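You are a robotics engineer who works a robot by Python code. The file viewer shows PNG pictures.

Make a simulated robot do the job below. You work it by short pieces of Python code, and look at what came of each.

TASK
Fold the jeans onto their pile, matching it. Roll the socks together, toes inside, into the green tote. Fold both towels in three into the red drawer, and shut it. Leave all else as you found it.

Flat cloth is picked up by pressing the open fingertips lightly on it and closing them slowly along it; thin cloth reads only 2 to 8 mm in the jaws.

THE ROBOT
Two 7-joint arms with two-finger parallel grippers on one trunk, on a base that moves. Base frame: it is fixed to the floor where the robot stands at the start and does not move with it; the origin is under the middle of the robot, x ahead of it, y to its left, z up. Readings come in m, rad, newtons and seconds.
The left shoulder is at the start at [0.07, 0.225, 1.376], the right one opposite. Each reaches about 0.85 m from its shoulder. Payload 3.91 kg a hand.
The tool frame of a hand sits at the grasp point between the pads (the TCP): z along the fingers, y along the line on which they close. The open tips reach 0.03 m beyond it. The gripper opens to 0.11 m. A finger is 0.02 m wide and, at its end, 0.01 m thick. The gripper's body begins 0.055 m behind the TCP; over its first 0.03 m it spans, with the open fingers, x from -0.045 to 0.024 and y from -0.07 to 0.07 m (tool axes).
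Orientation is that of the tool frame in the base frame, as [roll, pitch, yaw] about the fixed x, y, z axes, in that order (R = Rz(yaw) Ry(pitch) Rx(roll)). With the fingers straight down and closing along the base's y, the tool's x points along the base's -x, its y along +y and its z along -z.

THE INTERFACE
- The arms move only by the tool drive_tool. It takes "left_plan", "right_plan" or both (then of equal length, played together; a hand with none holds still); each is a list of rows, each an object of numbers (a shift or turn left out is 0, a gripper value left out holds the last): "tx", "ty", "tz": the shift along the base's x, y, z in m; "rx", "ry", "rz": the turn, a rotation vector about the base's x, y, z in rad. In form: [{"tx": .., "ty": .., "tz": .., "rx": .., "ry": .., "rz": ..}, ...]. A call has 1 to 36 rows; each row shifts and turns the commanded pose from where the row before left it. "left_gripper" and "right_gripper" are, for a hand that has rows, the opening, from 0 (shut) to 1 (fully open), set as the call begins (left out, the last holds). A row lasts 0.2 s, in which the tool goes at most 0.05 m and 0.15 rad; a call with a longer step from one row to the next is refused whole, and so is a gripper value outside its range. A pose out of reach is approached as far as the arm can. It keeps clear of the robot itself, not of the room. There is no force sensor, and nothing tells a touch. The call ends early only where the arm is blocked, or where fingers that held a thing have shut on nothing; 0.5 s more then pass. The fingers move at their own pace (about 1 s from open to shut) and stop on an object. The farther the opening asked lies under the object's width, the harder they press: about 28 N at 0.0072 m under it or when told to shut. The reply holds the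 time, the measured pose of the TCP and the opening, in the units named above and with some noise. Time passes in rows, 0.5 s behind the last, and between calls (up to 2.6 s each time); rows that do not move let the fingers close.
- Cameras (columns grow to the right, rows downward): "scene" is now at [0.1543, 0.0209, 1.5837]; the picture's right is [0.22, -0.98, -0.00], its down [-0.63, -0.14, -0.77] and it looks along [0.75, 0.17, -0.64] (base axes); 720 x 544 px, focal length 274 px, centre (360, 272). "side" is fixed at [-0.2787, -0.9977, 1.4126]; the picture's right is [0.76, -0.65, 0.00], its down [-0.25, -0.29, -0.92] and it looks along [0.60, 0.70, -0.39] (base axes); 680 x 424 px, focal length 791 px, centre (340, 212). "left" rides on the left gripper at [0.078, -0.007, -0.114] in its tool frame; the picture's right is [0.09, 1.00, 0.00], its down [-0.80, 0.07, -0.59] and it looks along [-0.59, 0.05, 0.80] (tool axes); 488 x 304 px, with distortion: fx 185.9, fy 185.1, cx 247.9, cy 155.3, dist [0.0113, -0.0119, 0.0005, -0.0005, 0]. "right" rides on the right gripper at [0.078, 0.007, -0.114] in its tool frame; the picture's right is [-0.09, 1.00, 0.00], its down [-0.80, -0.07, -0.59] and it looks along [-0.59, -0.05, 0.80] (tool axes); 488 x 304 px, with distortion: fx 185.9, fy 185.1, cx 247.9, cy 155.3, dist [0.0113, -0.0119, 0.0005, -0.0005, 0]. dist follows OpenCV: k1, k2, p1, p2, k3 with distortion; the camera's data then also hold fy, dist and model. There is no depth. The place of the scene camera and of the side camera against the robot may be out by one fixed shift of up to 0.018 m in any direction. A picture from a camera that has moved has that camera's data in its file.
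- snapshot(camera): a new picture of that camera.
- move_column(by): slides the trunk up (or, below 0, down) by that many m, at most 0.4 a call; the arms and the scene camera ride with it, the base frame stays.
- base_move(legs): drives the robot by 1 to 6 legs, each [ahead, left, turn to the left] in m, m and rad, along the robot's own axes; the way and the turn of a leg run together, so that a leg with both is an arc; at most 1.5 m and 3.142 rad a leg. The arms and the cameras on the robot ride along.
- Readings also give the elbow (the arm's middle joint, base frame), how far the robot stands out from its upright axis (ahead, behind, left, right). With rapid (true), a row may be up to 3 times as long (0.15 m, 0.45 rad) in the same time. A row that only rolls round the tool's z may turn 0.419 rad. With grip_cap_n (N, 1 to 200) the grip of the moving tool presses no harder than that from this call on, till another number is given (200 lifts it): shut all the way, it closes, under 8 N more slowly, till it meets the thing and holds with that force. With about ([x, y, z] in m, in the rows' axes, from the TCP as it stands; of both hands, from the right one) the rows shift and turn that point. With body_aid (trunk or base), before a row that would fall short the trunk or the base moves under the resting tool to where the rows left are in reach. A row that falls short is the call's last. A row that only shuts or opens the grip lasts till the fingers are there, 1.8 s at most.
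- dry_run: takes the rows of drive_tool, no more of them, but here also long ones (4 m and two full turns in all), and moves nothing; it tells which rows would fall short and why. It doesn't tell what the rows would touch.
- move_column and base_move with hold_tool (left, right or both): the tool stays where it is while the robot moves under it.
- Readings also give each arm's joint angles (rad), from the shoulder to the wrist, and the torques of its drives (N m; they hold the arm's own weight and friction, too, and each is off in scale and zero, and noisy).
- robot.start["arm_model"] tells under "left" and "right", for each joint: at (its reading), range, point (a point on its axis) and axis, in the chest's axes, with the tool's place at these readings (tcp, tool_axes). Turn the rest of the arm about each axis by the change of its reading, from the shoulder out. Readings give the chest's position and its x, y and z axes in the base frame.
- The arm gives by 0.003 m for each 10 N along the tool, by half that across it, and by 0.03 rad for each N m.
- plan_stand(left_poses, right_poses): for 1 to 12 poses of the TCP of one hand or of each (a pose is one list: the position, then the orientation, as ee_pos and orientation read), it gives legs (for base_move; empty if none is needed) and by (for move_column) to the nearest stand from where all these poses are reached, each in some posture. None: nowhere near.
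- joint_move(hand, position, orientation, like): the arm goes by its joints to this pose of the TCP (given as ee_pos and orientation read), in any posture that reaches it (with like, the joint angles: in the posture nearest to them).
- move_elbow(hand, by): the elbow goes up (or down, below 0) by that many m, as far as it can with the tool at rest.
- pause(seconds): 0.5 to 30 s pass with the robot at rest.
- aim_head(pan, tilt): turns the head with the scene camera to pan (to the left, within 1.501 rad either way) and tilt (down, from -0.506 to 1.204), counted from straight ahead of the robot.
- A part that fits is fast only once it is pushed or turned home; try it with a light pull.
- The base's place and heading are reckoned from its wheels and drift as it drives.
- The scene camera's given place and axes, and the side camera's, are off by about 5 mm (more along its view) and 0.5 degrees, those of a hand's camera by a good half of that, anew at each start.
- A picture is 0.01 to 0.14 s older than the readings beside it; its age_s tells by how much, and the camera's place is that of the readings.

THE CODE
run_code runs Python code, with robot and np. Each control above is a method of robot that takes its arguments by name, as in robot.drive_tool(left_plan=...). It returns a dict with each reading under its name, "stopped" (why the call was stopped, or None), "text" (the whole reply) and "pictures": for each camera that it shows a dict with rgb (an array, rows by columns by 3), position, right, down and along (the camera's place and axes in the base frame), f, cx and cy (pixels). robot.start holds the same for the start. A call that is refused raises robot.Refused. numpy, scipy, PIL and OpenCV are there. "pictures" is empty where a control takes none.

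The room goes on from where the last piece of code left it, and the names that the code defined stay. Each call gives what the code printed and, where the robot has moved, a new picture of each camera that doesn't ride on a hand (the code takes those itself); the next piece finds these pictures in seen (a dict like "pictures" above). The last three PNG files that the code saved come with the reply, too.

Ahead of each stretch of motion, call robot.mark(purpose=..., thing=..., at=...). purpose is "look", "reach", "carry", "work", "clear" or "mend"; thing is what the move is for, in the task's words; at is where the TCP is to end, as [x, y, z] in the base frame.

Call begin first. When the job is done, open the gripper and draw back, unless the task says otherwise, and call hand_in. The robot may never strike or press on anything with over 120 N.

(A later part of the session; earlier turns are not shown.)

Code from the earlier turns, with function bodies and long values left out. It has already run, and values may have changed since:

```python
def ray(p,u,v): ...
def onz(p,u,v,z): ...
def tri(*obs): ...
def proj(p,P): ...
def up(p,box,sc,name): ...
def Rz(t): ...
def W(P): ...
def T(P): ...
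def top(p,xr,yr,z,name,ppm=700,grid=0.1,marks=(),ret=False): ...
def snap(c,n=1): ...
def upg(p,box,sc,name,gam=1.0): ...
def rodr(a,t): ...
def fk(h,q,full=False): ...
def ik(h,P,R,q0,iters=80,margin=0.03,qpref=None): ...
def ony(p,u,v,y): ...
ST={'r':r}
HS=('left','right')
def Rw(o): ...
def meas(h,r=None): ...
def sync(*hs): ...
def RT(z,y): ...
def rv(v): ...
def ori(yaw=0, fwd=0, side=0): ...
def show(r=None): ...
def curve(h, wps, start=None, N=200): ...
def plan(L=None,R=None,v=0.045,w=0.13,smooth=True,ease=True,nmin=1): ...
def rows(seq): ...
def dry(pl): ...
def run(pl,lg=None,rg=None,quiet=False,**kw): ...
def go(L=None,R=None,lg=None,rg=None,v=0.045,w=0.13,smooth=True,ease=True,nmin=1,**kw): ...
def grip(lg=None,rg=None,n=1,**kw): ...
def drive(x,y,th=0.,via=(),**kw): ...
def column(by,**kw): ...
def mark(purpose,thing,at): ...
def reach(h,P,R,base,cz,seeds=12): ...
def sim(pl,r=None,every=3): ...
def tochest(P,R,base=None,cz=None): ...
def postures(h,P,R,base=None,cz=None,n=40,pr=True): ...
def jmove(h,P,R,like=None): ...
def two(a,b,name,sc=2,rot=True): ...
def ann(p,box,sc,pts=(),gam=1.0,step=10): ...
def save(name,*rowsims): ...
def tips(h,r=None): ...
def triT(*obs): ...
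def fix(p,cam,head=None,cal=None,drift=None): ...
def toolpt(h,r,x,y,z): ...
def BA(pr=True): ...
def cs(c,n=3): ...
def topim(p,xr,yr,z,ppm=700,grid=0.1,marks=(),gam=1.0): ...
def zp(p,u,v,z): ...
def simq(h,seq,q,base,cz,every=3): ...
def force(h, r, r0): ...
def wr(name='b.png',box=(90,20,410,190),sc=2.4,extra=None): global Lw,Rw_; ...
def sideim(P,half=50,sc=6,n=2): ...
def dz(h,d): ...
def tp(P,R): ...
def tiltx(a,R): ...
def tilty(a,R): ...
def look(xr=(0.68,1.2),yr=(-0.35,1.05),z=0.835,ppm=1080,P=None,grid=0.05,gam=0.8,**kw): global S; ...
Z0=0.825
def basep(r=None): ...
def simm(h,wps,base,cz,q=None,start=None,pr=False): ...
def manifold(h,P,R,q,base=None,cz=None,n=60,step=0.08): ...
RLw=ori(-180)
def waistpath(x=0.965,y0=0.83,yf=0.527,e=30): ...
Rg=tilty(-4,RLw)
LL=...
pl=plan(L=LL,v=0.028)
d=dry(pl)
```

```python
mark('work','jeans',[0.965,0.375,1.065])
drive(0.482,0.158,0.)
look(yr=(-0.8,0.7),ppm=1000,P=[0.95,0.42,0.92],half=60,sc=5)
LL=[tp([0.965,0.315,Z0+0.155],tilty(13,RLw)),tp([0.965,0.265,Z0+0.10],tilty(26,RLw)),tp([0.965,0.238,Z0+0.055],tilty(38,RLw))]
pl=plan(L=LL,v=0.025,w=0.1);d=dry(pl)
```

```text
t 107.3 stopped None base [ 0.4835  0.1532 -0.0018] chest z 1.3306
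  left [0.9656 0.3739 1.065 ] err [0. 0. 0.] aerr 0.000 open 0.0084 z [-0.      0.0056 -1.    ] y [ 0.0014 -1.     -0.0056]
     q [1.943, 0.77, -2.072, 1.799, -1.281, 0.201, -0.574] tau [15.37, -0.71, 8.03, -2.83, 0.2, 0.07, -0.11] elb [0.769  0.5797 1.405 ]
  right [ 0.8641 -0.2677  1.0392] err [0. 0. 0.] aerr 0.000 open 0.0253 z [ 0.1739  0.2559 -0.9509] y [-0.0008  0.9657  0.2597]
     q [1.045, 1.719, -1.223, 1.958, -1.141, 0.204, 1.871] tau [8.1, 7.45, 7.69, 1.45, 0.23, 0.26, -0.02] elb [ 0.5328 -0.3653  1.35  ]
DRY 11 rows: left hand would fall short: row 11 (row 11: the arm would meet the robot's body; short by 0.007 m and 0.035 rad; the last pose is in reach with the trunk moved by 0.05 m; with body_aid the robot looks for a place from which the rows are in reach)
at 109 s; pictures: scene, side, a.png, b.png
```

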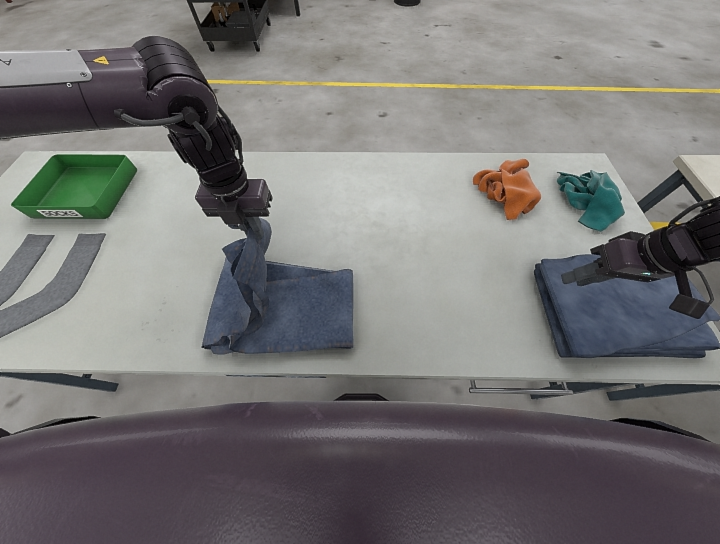

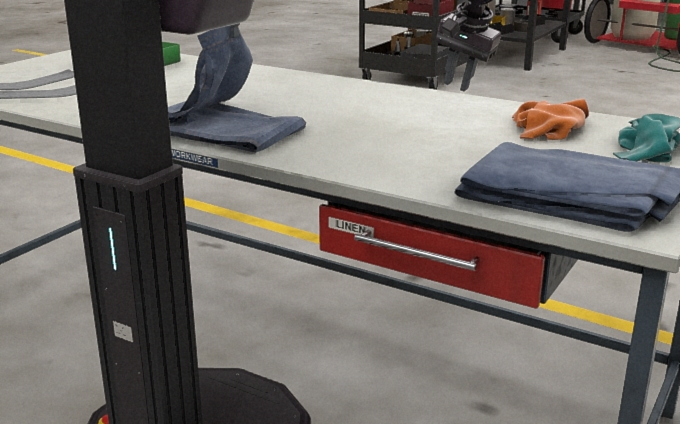

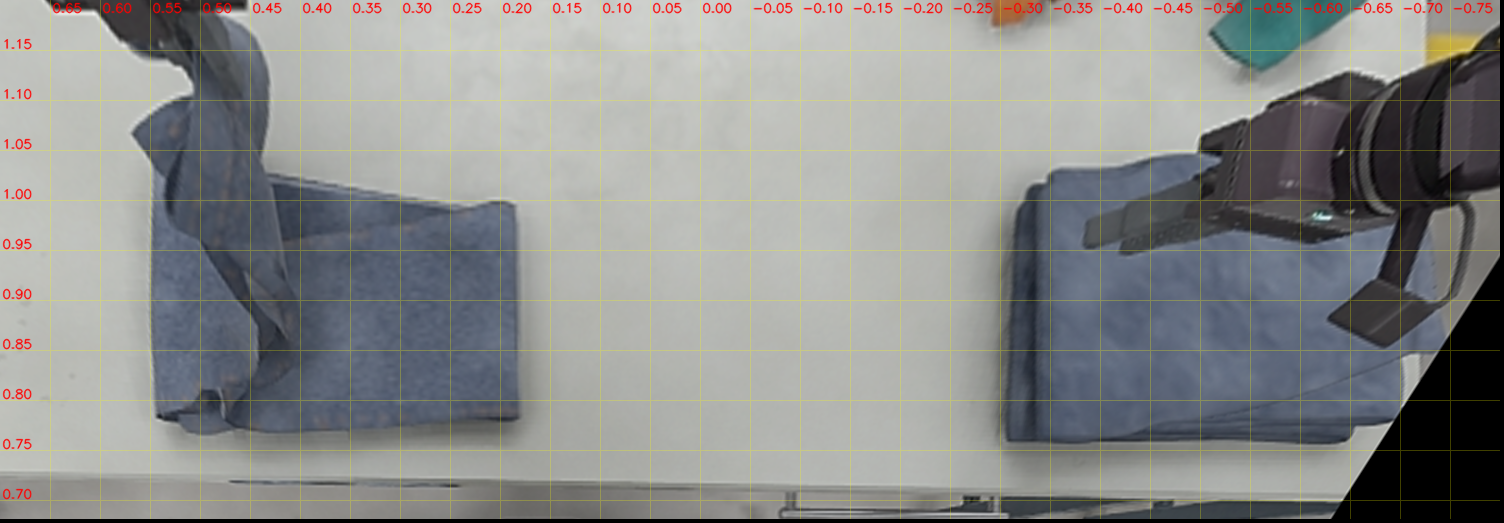

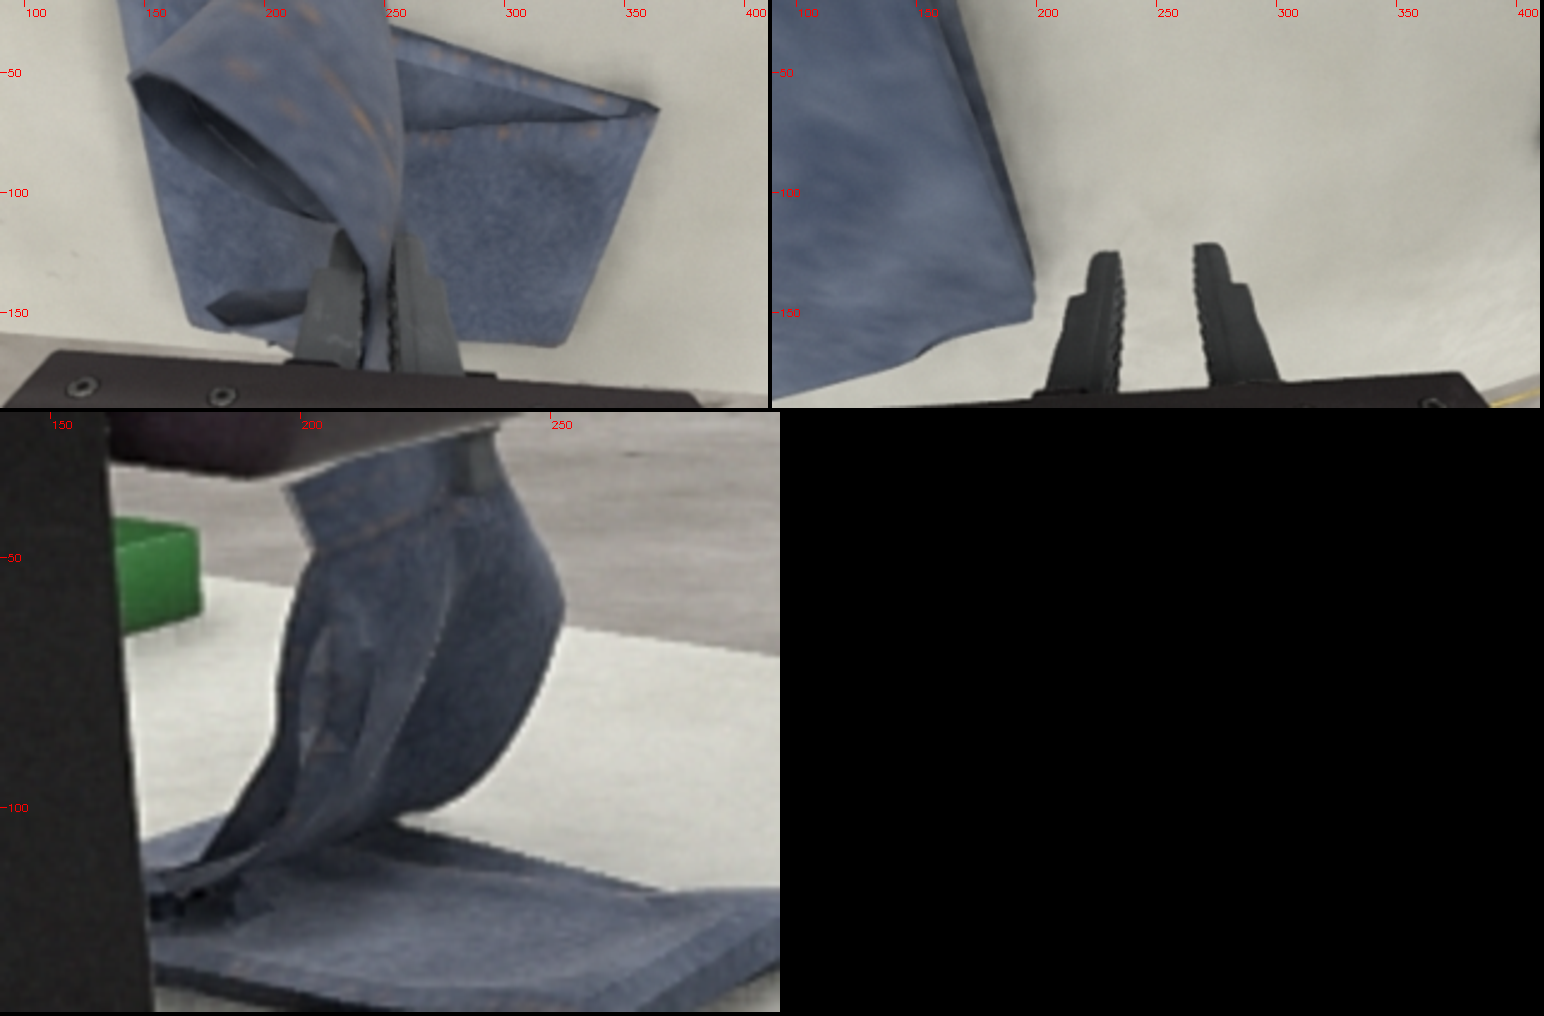

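```python
LL=[tp([0.964,0.315,Z0+0.155],tilty(12,RLw)),tp([0.963,0.262,Z0+0.10],tilty(23,RLw)),tp([0.962,0.233,Z0+0.05],tilty(32,RLw))]
pl=plan(L=LL,v=0.025,w=0.1);d=dry(pl)
mark('work','jeans',LL[-1][0])
if 'every row' in d['text']:
    run(pl);look(yr=(-0.8,0.7),ppm=1000,P=[0.95,0.3,0.88],half=50,sc=6)
```

```text
DRY 12 rows: every row is in reach
t 112.8 stopped None base [ 0.4835  0.1564 -0.0019] chest z 1.3322
  left [0.962  0.2186 0.9   ] err [-0.0379  1.5401 -0.4414] aerr 0.010 open 0.0081 z [ 0.0032  0.5223 -0.8527] y [ 0.0024 -0.8527 -0.5223]
     q [1.499, -0.311, -2.396, 0.979, -1.389, 0.236, -0.276] tau [15.88, -1.63, 3.5, -3.91, -0.79, 0.01, -0.07] elb [0.8331 0.2787 1.298 ]
  right [ 0.8641 -0.2661  1.0399] err [0.013  1.6763 0.7   ] aerr 0.003 open 0.0253 z [ 0.1739  0.253  -0.9517] y [-0.0003  0.9665  0.2568]
     q [1.044, 1.717, -1.227, 1.957, -1.134, 0.202, 1.868] tau [7.57, 8.06, 7.07, 0.72, 0.38, 0.36, -0.11] elb [ 0.5328 -0.3653  1.351 ]
at 114 s; pictures: scene, side, a.png, b.png
```

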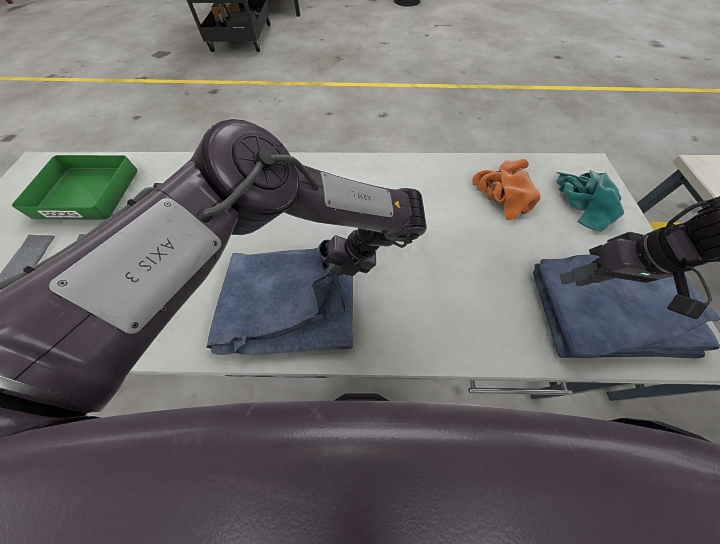

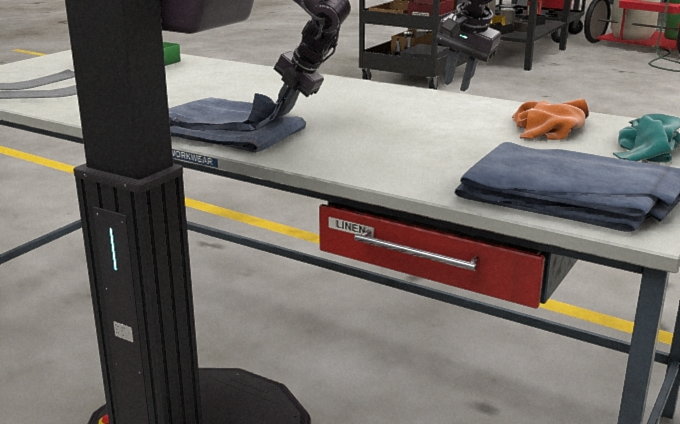

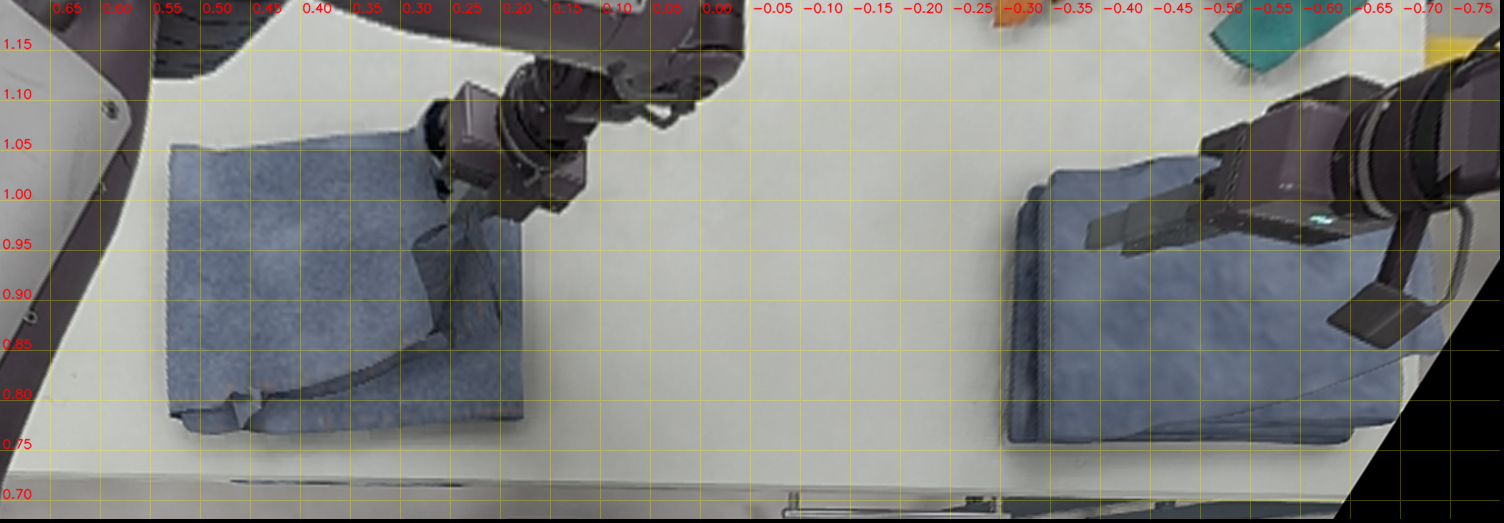

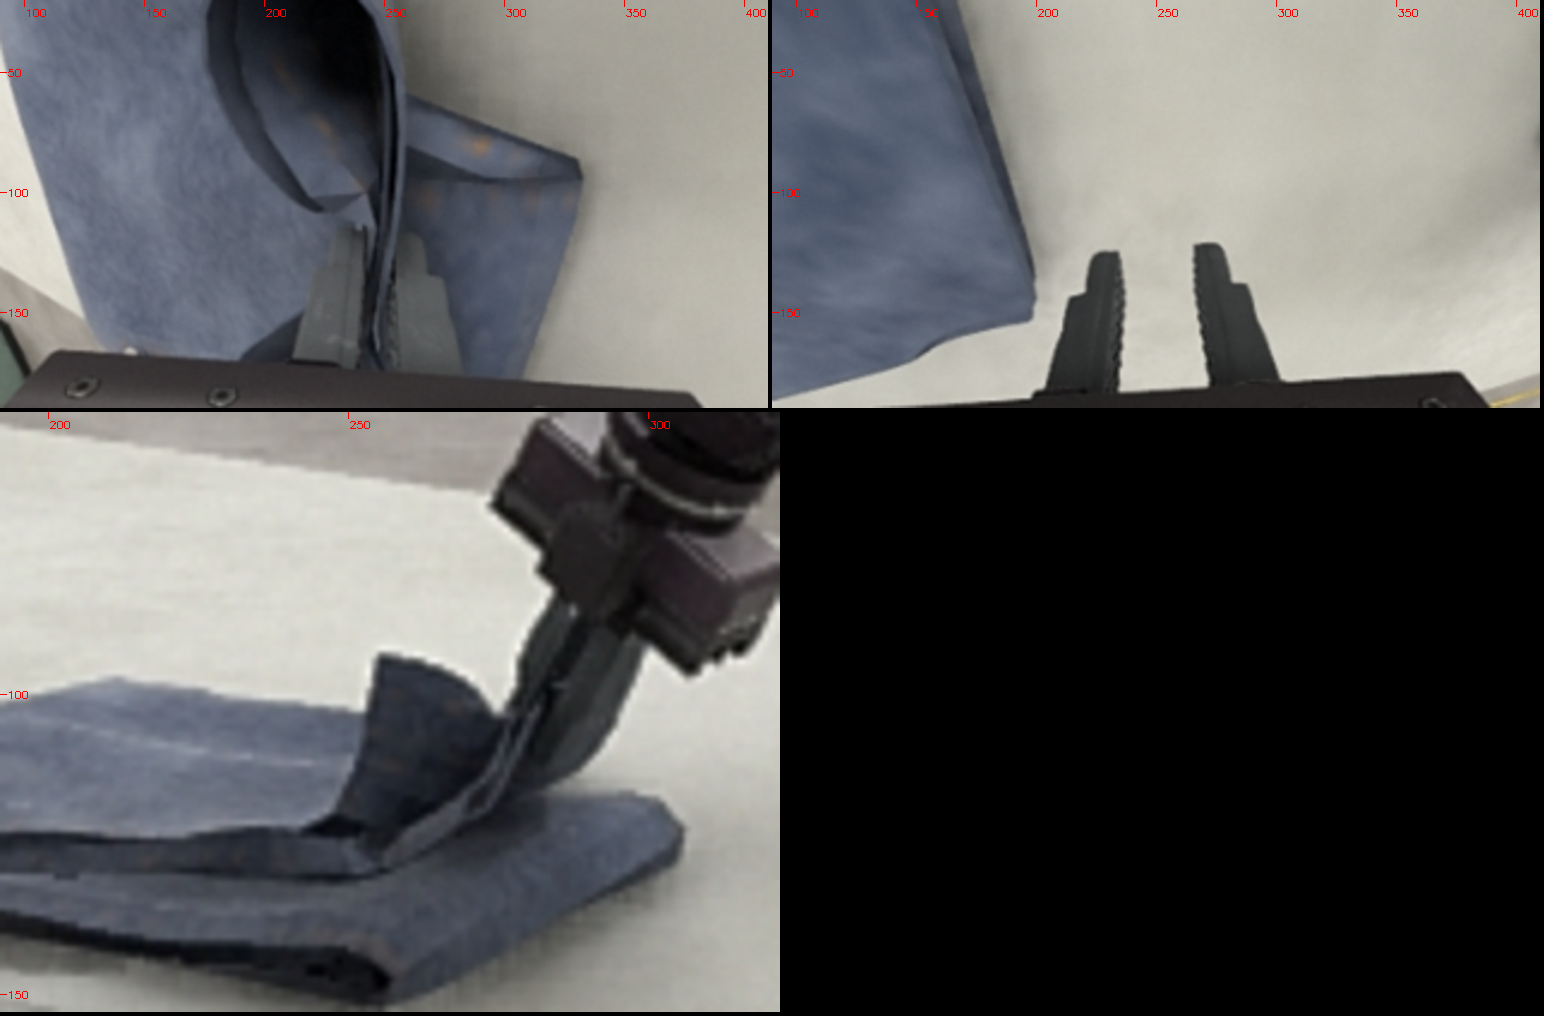

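```python
LL=[tp([0.962,0.20,Z0+0.043],tilty(22,RLw)),tp([0.962,0.165,Z0+0.05],tilty(8,RLw)),tp([0.96,0.19,Z0+0.13],tilty(0,RLw)),tp([0.93,0.40,Z0+0.15],tilty(-10,RLw)),tp([0.905,0.54,Z0+0.12],tilty(-20,RLw))]
pl=plan(L=LL,v=0.035,w=0.1);d=dry(pl)
mark('clear','jeans',LL[-1][0])
if 'every row' in d['text']:
    grip(lg=0.026,quiet=True)
    run(pl);look(yr=(-0.8,0.7),ppm=1000,P=[0.95,0.3,0.88],half=50,sc=6)
```

```text
DRY 20 rows: every row is in reach
t 126.7 stopped None base [ 0.4824  0.1592 -0.0019] chest z 1.3304
  left [0.9051 0.5516 0.9736] err [0.0945 1.2949 0.4092] aerr 0.004 open 0.0262 z [ 0.003  -0.3425 -0.9395] y [ 0.0025 -0.9395  0.3425]
     q [1.787, 1.354, -2.173, 1.656, -1.066, 0.346, -1.255] tau [9.8, -3.38, 7.45, -0.95, 0.36, 0.46, -0.04] elb [0.6351 0.6731 1.337 ]
  right [ 0.8639 -0.2654  1.0404] err [-0.1845  2.3698  1.2   ] aerr 0.003 open 0.0253 z [ 0.1739  0.253  -0.9517] y [-0.0003  0.9665  0.2568]
     q [1.045, 1.717, -1.225, 1.95, -1.14, 0.206, 1.862] tau [7.31, 8.11, 7.06, 0.67, 0.32, 0.27, -0.1] elb [ 0.5338 -0.3656  1.349 ]
at 127 s; pictures: scene, side, a.png, b.png
```

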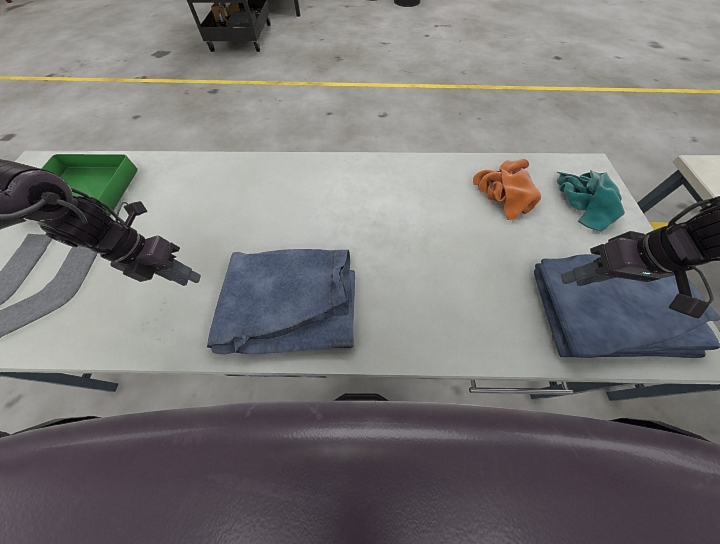

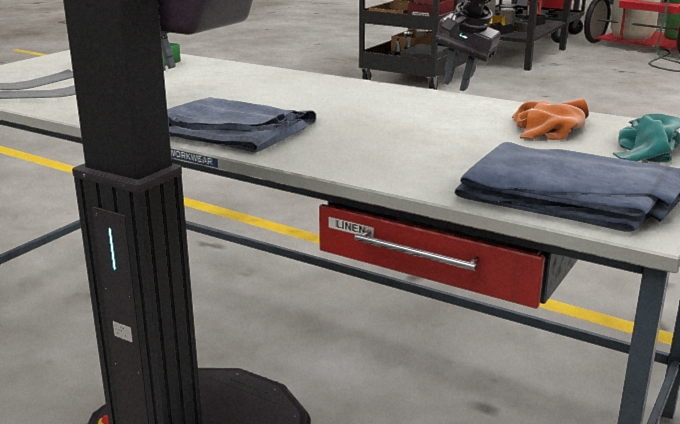

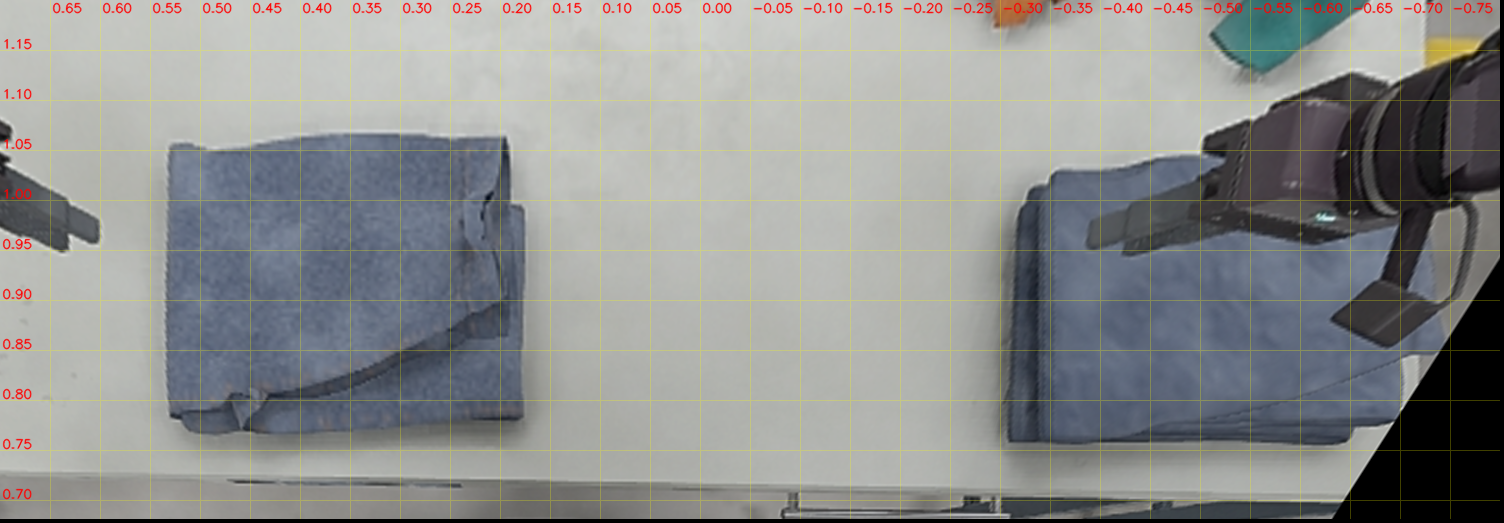

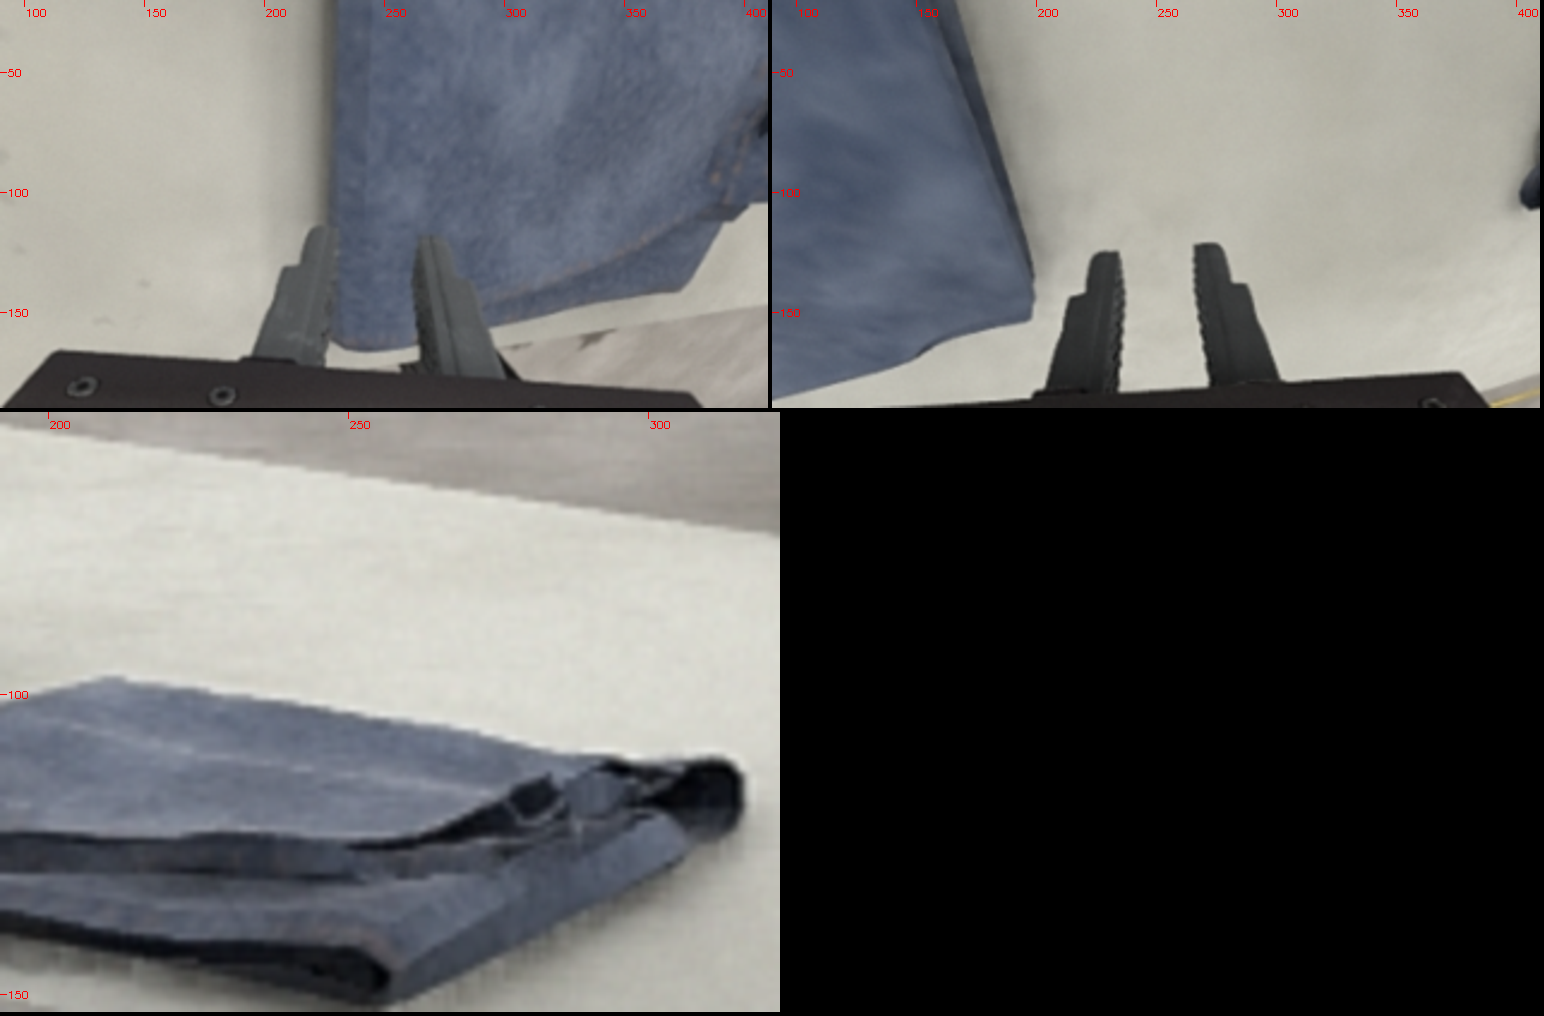

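```python
sync()
RRw=ori(180)
pl=plan(L=[tp([0.912,0.52,Z0+0.10],tilty(-15,RLw)),tp([0.915,0.505,Z0+0.07],tilty(-9,RLw))],R=[tp([0.89,-0.03,Z0+0.15],tilty(12,ori(90))),tp([0.92,0.205,Z0+0.07],tilty(9,RRw))],w=0.145);d=dry(pl)
sim({'right':pl['right']},every=6)
```

```text
DRY 24 rows: every row is in reach
right 0 [ 0.864 -0.265  1.04 ] [ 1.04  1.7  -1.22  1.93 -1.15  0.21  1.86] e 0.000 elb [ 0.05 -0.52  0.02]
right 6 [ 0.876 -0.16   1.028] [ 1.06  1.46 -1.19  2.03 -1.26  0.08  1.4 ] e 0.000 elb [ 0.11 -0.52 -0.02]
right 12 [ 0.89  -0.035  1.004] [ 1.13  1.02 -1.27  1.99 -1.42 -0.11  0.89] e 0.000 elb [ 0.22 -0.47 -0.07]
right 18 [0.906 0.092 0.967] [ 1.18  0.59 -1.43  1.77 -1.39 -0.24  0.24] e 0.000 elb [ 0.31 -0.38 -0.09]
right 24 [0.92  0.2   0.925] [ 1.22  0.21 -1.6   1.44 -1.27 -0.26 -0.41] e 0.000 elb [ 0.35 -0.27 -0.1 ]
at 127 s; pictures: scene, side
```

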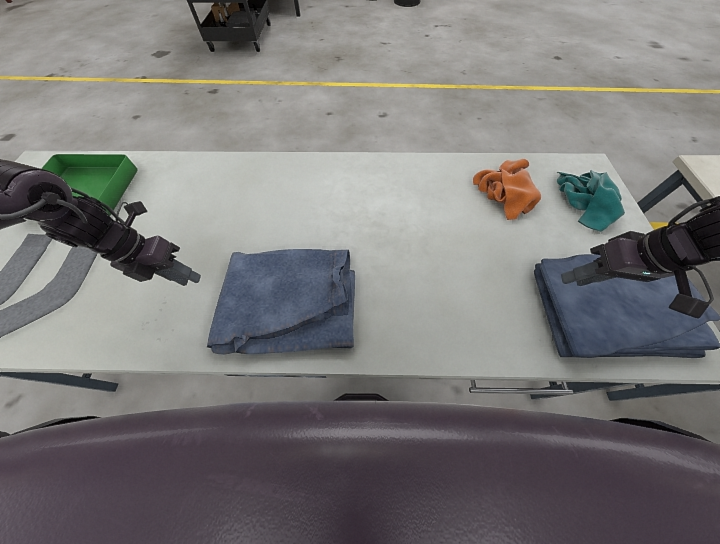

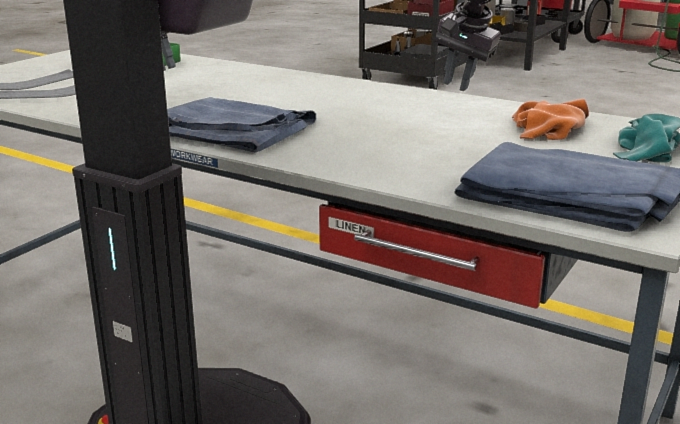

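```python
mark('reach','jeans',[0.92,0.205,0.925])
run(pl,lg=0.076,rg=0.076)
wr(extra=sideim([0.92,0.25,0.86],half=50,sc=6))
save('c.png',[topim(Lw,(0.76,1.08),(0.40,0.62),0.835,2400,0.02,tips('left'),gam=0.7),topim(Rw_,(0.76,1.08),(0.10,0.32),0.835,2400,0.02,tips('right'),gam=0.7)])
```

```text
t 132.5 stopped None base [ 0.4843  0.1618 -0.0019] chest z 1.3308
  left [0.9143 0.5107 0.9238] err [-0.6587  0.9798 -0.8307] aerr 0.008 open 0.0757 z [-0.0052 -0.1619 -0.9868] y [-0.0008 -0.9868  0.1619]
     q [1.628, 1.182, -2.133, 1.71, -0.988, 0.094, -1.058] tau [11.1, -0.38, 7.3, 0.13, 0.29, 0.15, -0.04] elb [0.684  0.6553 1.328 ]
  right [0.92   0.2017 0.9246] err [-0.0363  1.3599 -0.0307] aerr 0.003 open 0.0759 z [-0.003   0.156  -0.9878] y [-0.0001 -0.9878 -0.156 ]
     q [1.368, 0.199, -1.791, 1.492, -1.141, -0.133, -0.305] tau [18.01, 0.65, 7.16, 2.06, 0.14, 0.12, -0.07] elb [ 0.8427 -0.1067  1.267 ]
at 133 s; pictures: scene, side, b.png, c.png
```

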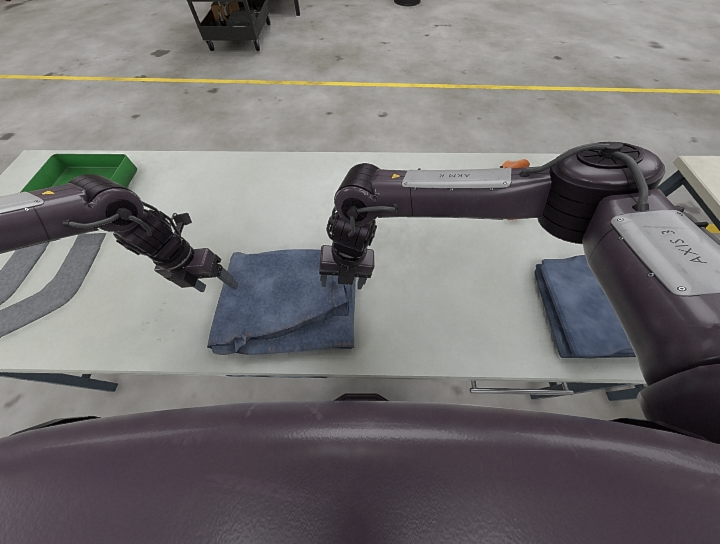

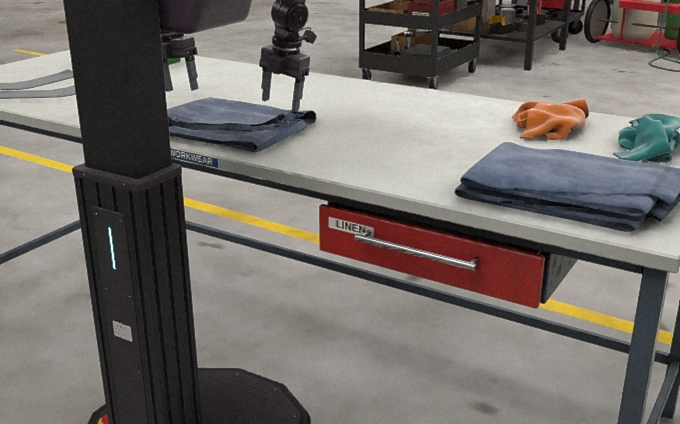

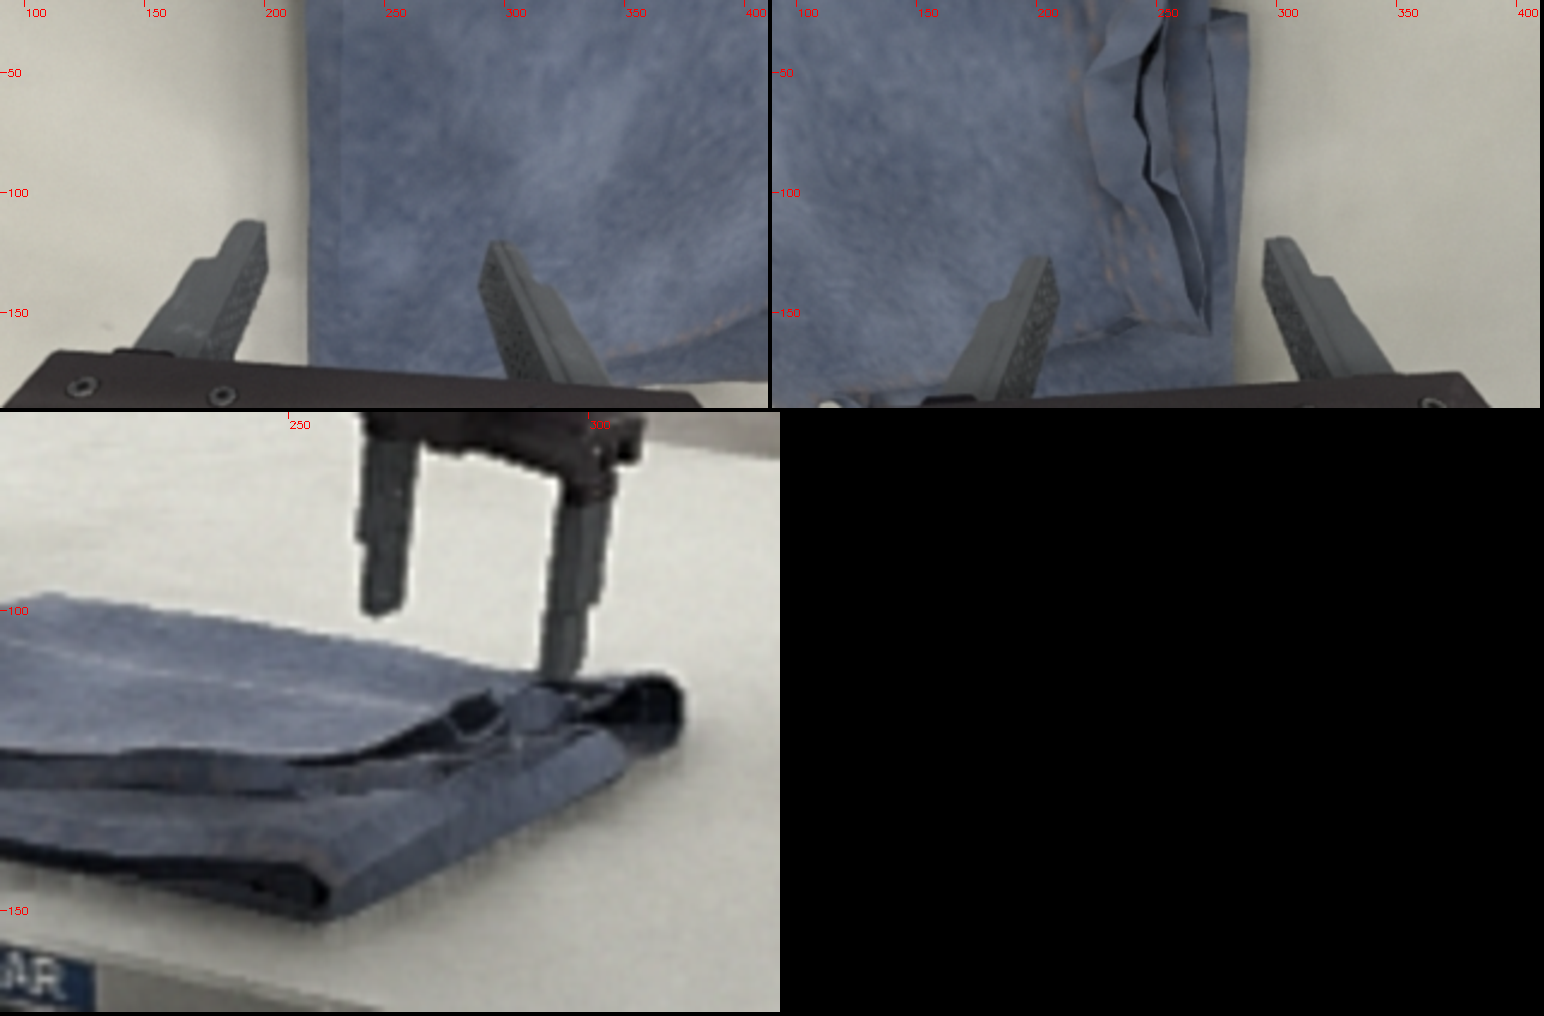

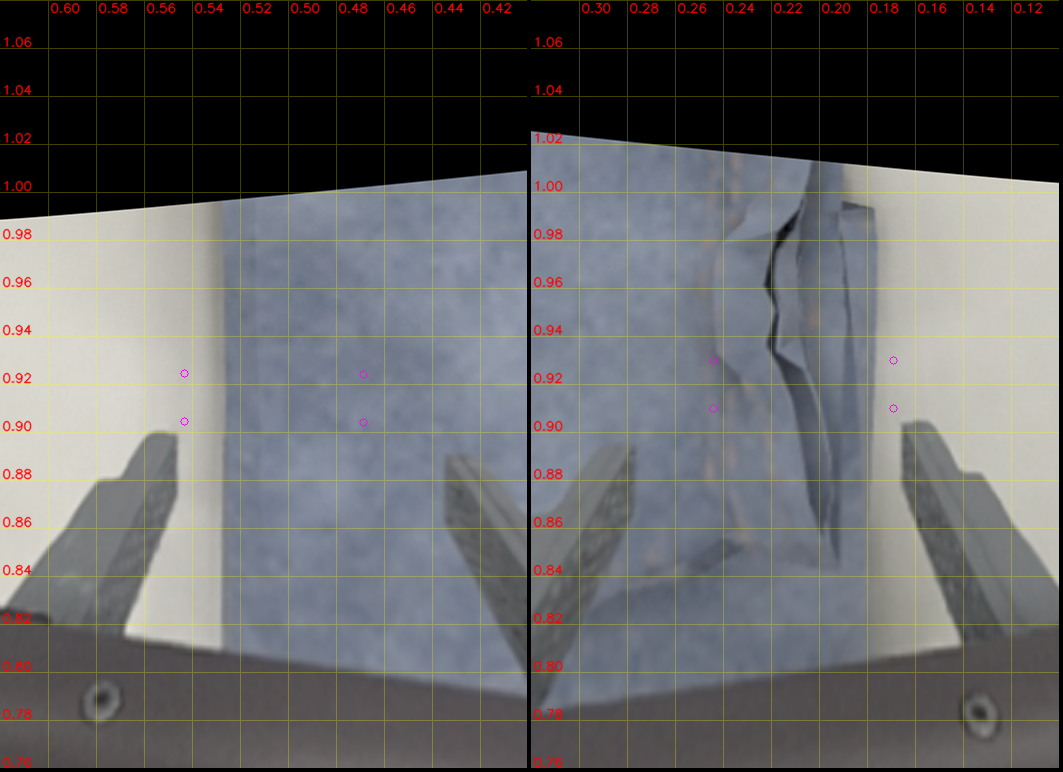

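```python
sync()
def endpose(h,x,yin,zin,g,a):
    sg=1 if h=='left' else -1;R=tilty(-sg*a,RLw);a=np.radians(a)
    u=np.array([0,sg*np.cos(a),-np.sin(a)]);return tp(np.array([x,yin,zin])+g/2*u,R)
XL,XR,YL,YR=0.912,0.915,0.457,0.248
mark('reach','jeans',[XR,0.21,0.857])
go(L=[endpose('left',XL,YL,0.858,0.076,9)],R=[endpose('right',XR,YR,0.858,0.076,9)],v=0.025,quiet=True);r0=ST['r']
go(L=[endpose('left',XL,YL,0.8335,0.076,9)],R=[endpose('right',XR,YR,0.8335,0.076,9)],v=0.008,ease=False)
for h in HS:print(force(h,ST['r'],r0),[t.round(4) for t in tips(h)[:2]])
wr(extra=sideim([0.92,0.25,0.86],half=50,sc=6))
```

```text
t 134.4 stopped None base [ 0.483   0.1611 -0.0019] chest z 1.3311
  left [0.9123 0.4987 0.8605] err [ 0.2922 -0.4977  3.3139] aerr 0.003 open 0.0757 z [ 0.003  -0.1579 -0.9874] y [-0.0001 -0.9875  0.1579]
     q [1.459, 1.077, -2.145, 1.604, -0.817, 0.059, -1.052] tau [9.56, -0.12, 5.25, -0.64, 0.28, 0.01, -0.08] elb [0.7085 0.6401 1.303 ]
  right [0.9151 0.2059 0.8595] err [0.1407 0.171  2.3139] aerr 0.006 open 0.0757 z [-0.002   0.1619 -0.9868] y [ 0.0001 -0.9868 -0.1619]
     q [1.255, 0.143, -1.864, 1.349, -1.018, -0.173, -0.398] tau [15.62, -0.3, 5.4, 2.0, 0.17, 0.15, -0.1] elb [ 0.8353 -0.0906  1.233 ]
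[-2.1062  0.3069  9.8512] [array([0.9024, 0.5314, 0.8249]), array([0.9024, 0.4566, 0.8368])]
[-0.3984 -2.4283  8.1545] [array([0.9051, 0.2481, 0.836 ]), array([0.9051, 0.1734, 0.8238])]
at 135 s; pictures: scene, side, b.png
```

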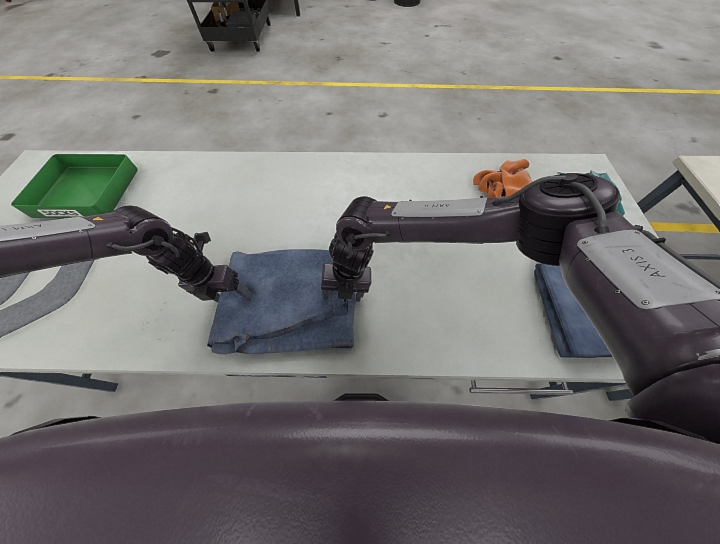

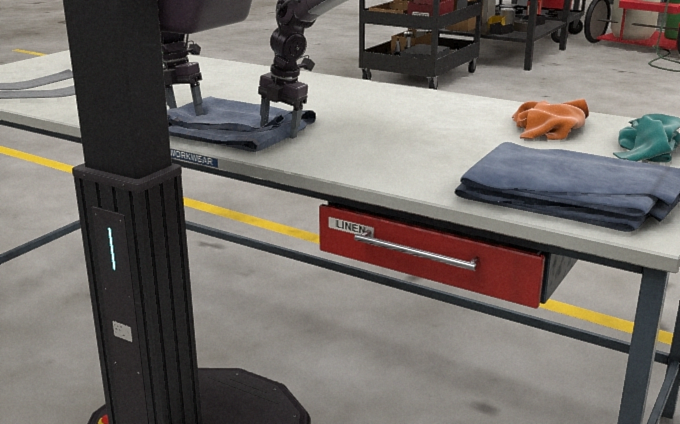

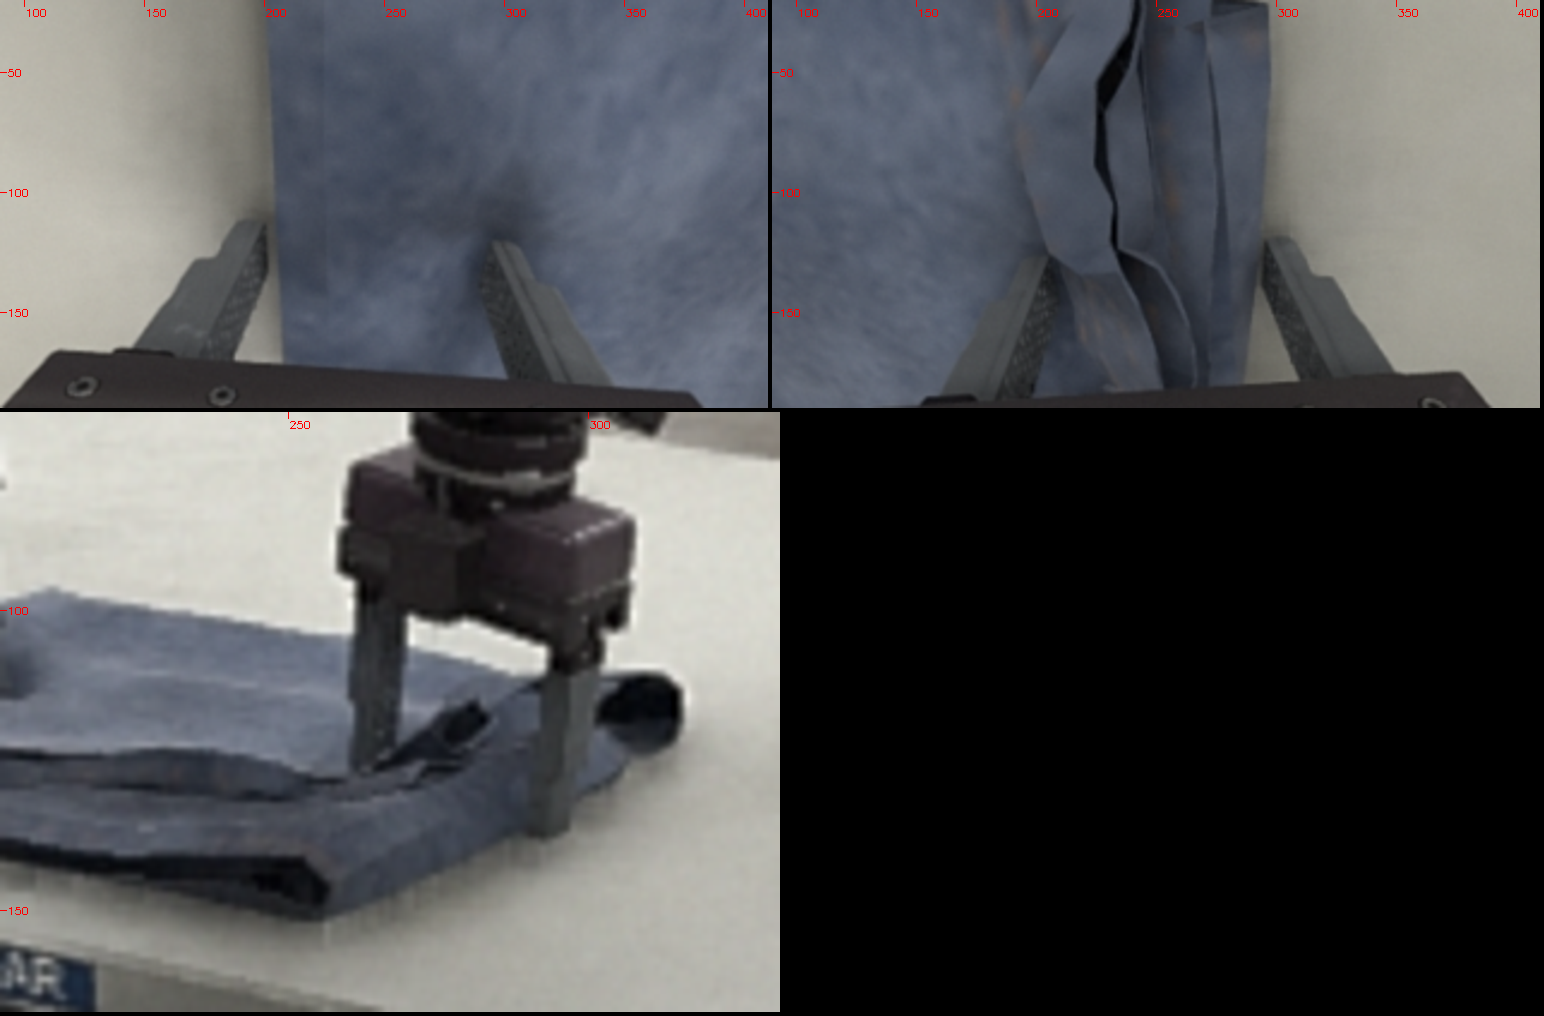

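```python
mark('work','jeans',[XR,0.23,0.857])
for g,a,z in((0.058,13.5,0.835),(0.042,19,0.8355)):
    go(L=[endpose('left',XL,YL,z,g,a)],R=[endpose('right',XR,YR,z,g,a)],lg=g,rg=g,nmin=2,ease=False,grip_cap_n=20,quiet=True)
show()
for h in HS:print([t.round(4) for t in tips(h)[:2]])
wr(extra=sideim([0.92,0.25,0.86],half=50,sc=6))
```

```text
STOPPED stopped in row 2 (left hand): the held thing left the tool; the commanded pose is now the measured one
t: 137.8
left_ee_pos: [0.7201, 0.7429, 0.8603]
left_orientation: [2.81, -0.003, 0.309]
left_opening: 0.0418
left_joint angles: [1.414, 1.112, -2.114, 1.564, -0.735, 0.229, -1.11]
left_joint torques: [10.66, 0.64, 5.86, 0.54, 0.45, 0.36, -0.04]
left_elbow: [0.468, 0.828, 1.297]
right_ee_pos: [0.8047, 0.4879, 0.8604]
right_orientation: [-2.808, 0.0, 0.309]
right_opening: 0.042
right_joint angles: [1.213, 0.243, -1.834, 1.415, -0.86, -0.148, -0.48]
right_joint torques: [16.04, -0.75, 5.83, 2.36, 0.31, 0.1, -0.08]
right_elbow: [0.824, 0.139, 1.222]
left joints allow a turn about the tool's z of: [1.92, -4.363]
right joints allow a turn about the tool's z of: [4.538, -2.967]
trunk travel left (down, up): [-0.826, 0.114]
robot x, y, heading: [0.4134, 0.3021, 0.31]
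stands out: [0.54, 0.26, 0.56, 0.35]
chest position: [0.4147, 0.3028, 1.3307]
chest axes: [[0.9527, 0.3039, -0.0035], [-0.3039, 0.9527, -0.0016], [0.0029, 0.0026, 1.0]]
head pan, tilt: [-0.002, 1.051]
stopped in row 2 (left hand): the held thing left the tool; the commanded pose is now the measured one
t 137.8 stopped stopped in row 2 (left hand): the held thing left the tool; the commanded pose is now the measured one base [ 0.4834  0.1616 -0.0018] chest z 1.3307
  left [0.9127 0.4873 0.8603] err [0.7046 0.6294 3.2714] aerr 0.003 open 0.0418 z [ 0.0023 -0.3256 -0.9455] y [-0.0025 -0.9455  0.3255]
     q [1.414, 1.112, -2.114, 1.564, -0.735, 0.229, -1.11] tau [10.66, 0.64, 5.86, 0.54, 0.45, 0.36, -0.04] elb [0.6987 0.6453 1.297 ]
  right [0.9153 0.2186 0.8604] err [0.3161 0.2205 3.3714] aerr 0.003 open 0.042 z [ 0.0005  0.3274 -0.9449] y [-0.0015 -0.9449 -0.3274]
     q [1.213, 0.243, -1.834, 1.415, -0.86, -0.148, -0.48] tau [16.04, -0.75, 5.83, 2.36, 0.31, 0.1, -0.08] elb [ 0.8271 -0.1195  1.222 ]
t 137.8 stopped stopped in row 2 (left hand): the held thing left the tool; the commanded pose is now the measured one base [ 0.4834  0.1616 -0.0018] chest z 1.3307
  left [0.9127 0.4873 0.8603] err [0. 0. 0.] aerr 0.000 open 0.0418 z [ 0.0023 -0.3256 -0.9455] y [-0.0025 -0.9455  0.3255]
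     q [1.414, 1.112, -2.114, 1.564, -0.735, 0.229, -1.11] tau [10.66, 0.64, 5.86, 0.54, 0.45, 0.36, -0.04] elb [0.6987 0.6453 1.297 ]
  right [0.9153 0.2186 0.8604] err [0. 0. 0.] aerr 0.000 open 0.042 z [ 0.0005  0.3274 -0.9449] y [-0.0015 -0.9449 -0.3274]
     q [1.213, 0.243, -1.834, 1.415, -0.86, -0.148, -0.48] tau [16.04, -0.75, 5.83, 2.36, 0.31, 0.1, -0.08] elb [ 0.8271 -0.1195  1.222 ]
[array([0.9028, 0.4973, 0.8251]), array([0.9027, 0.4577, 0.8387])]
[array([0.9054, 0.2483, 0.8389]), array([0.9053, 0.2086, 0.8252])]
at 138 s; pictures: scene, side, b.png
```

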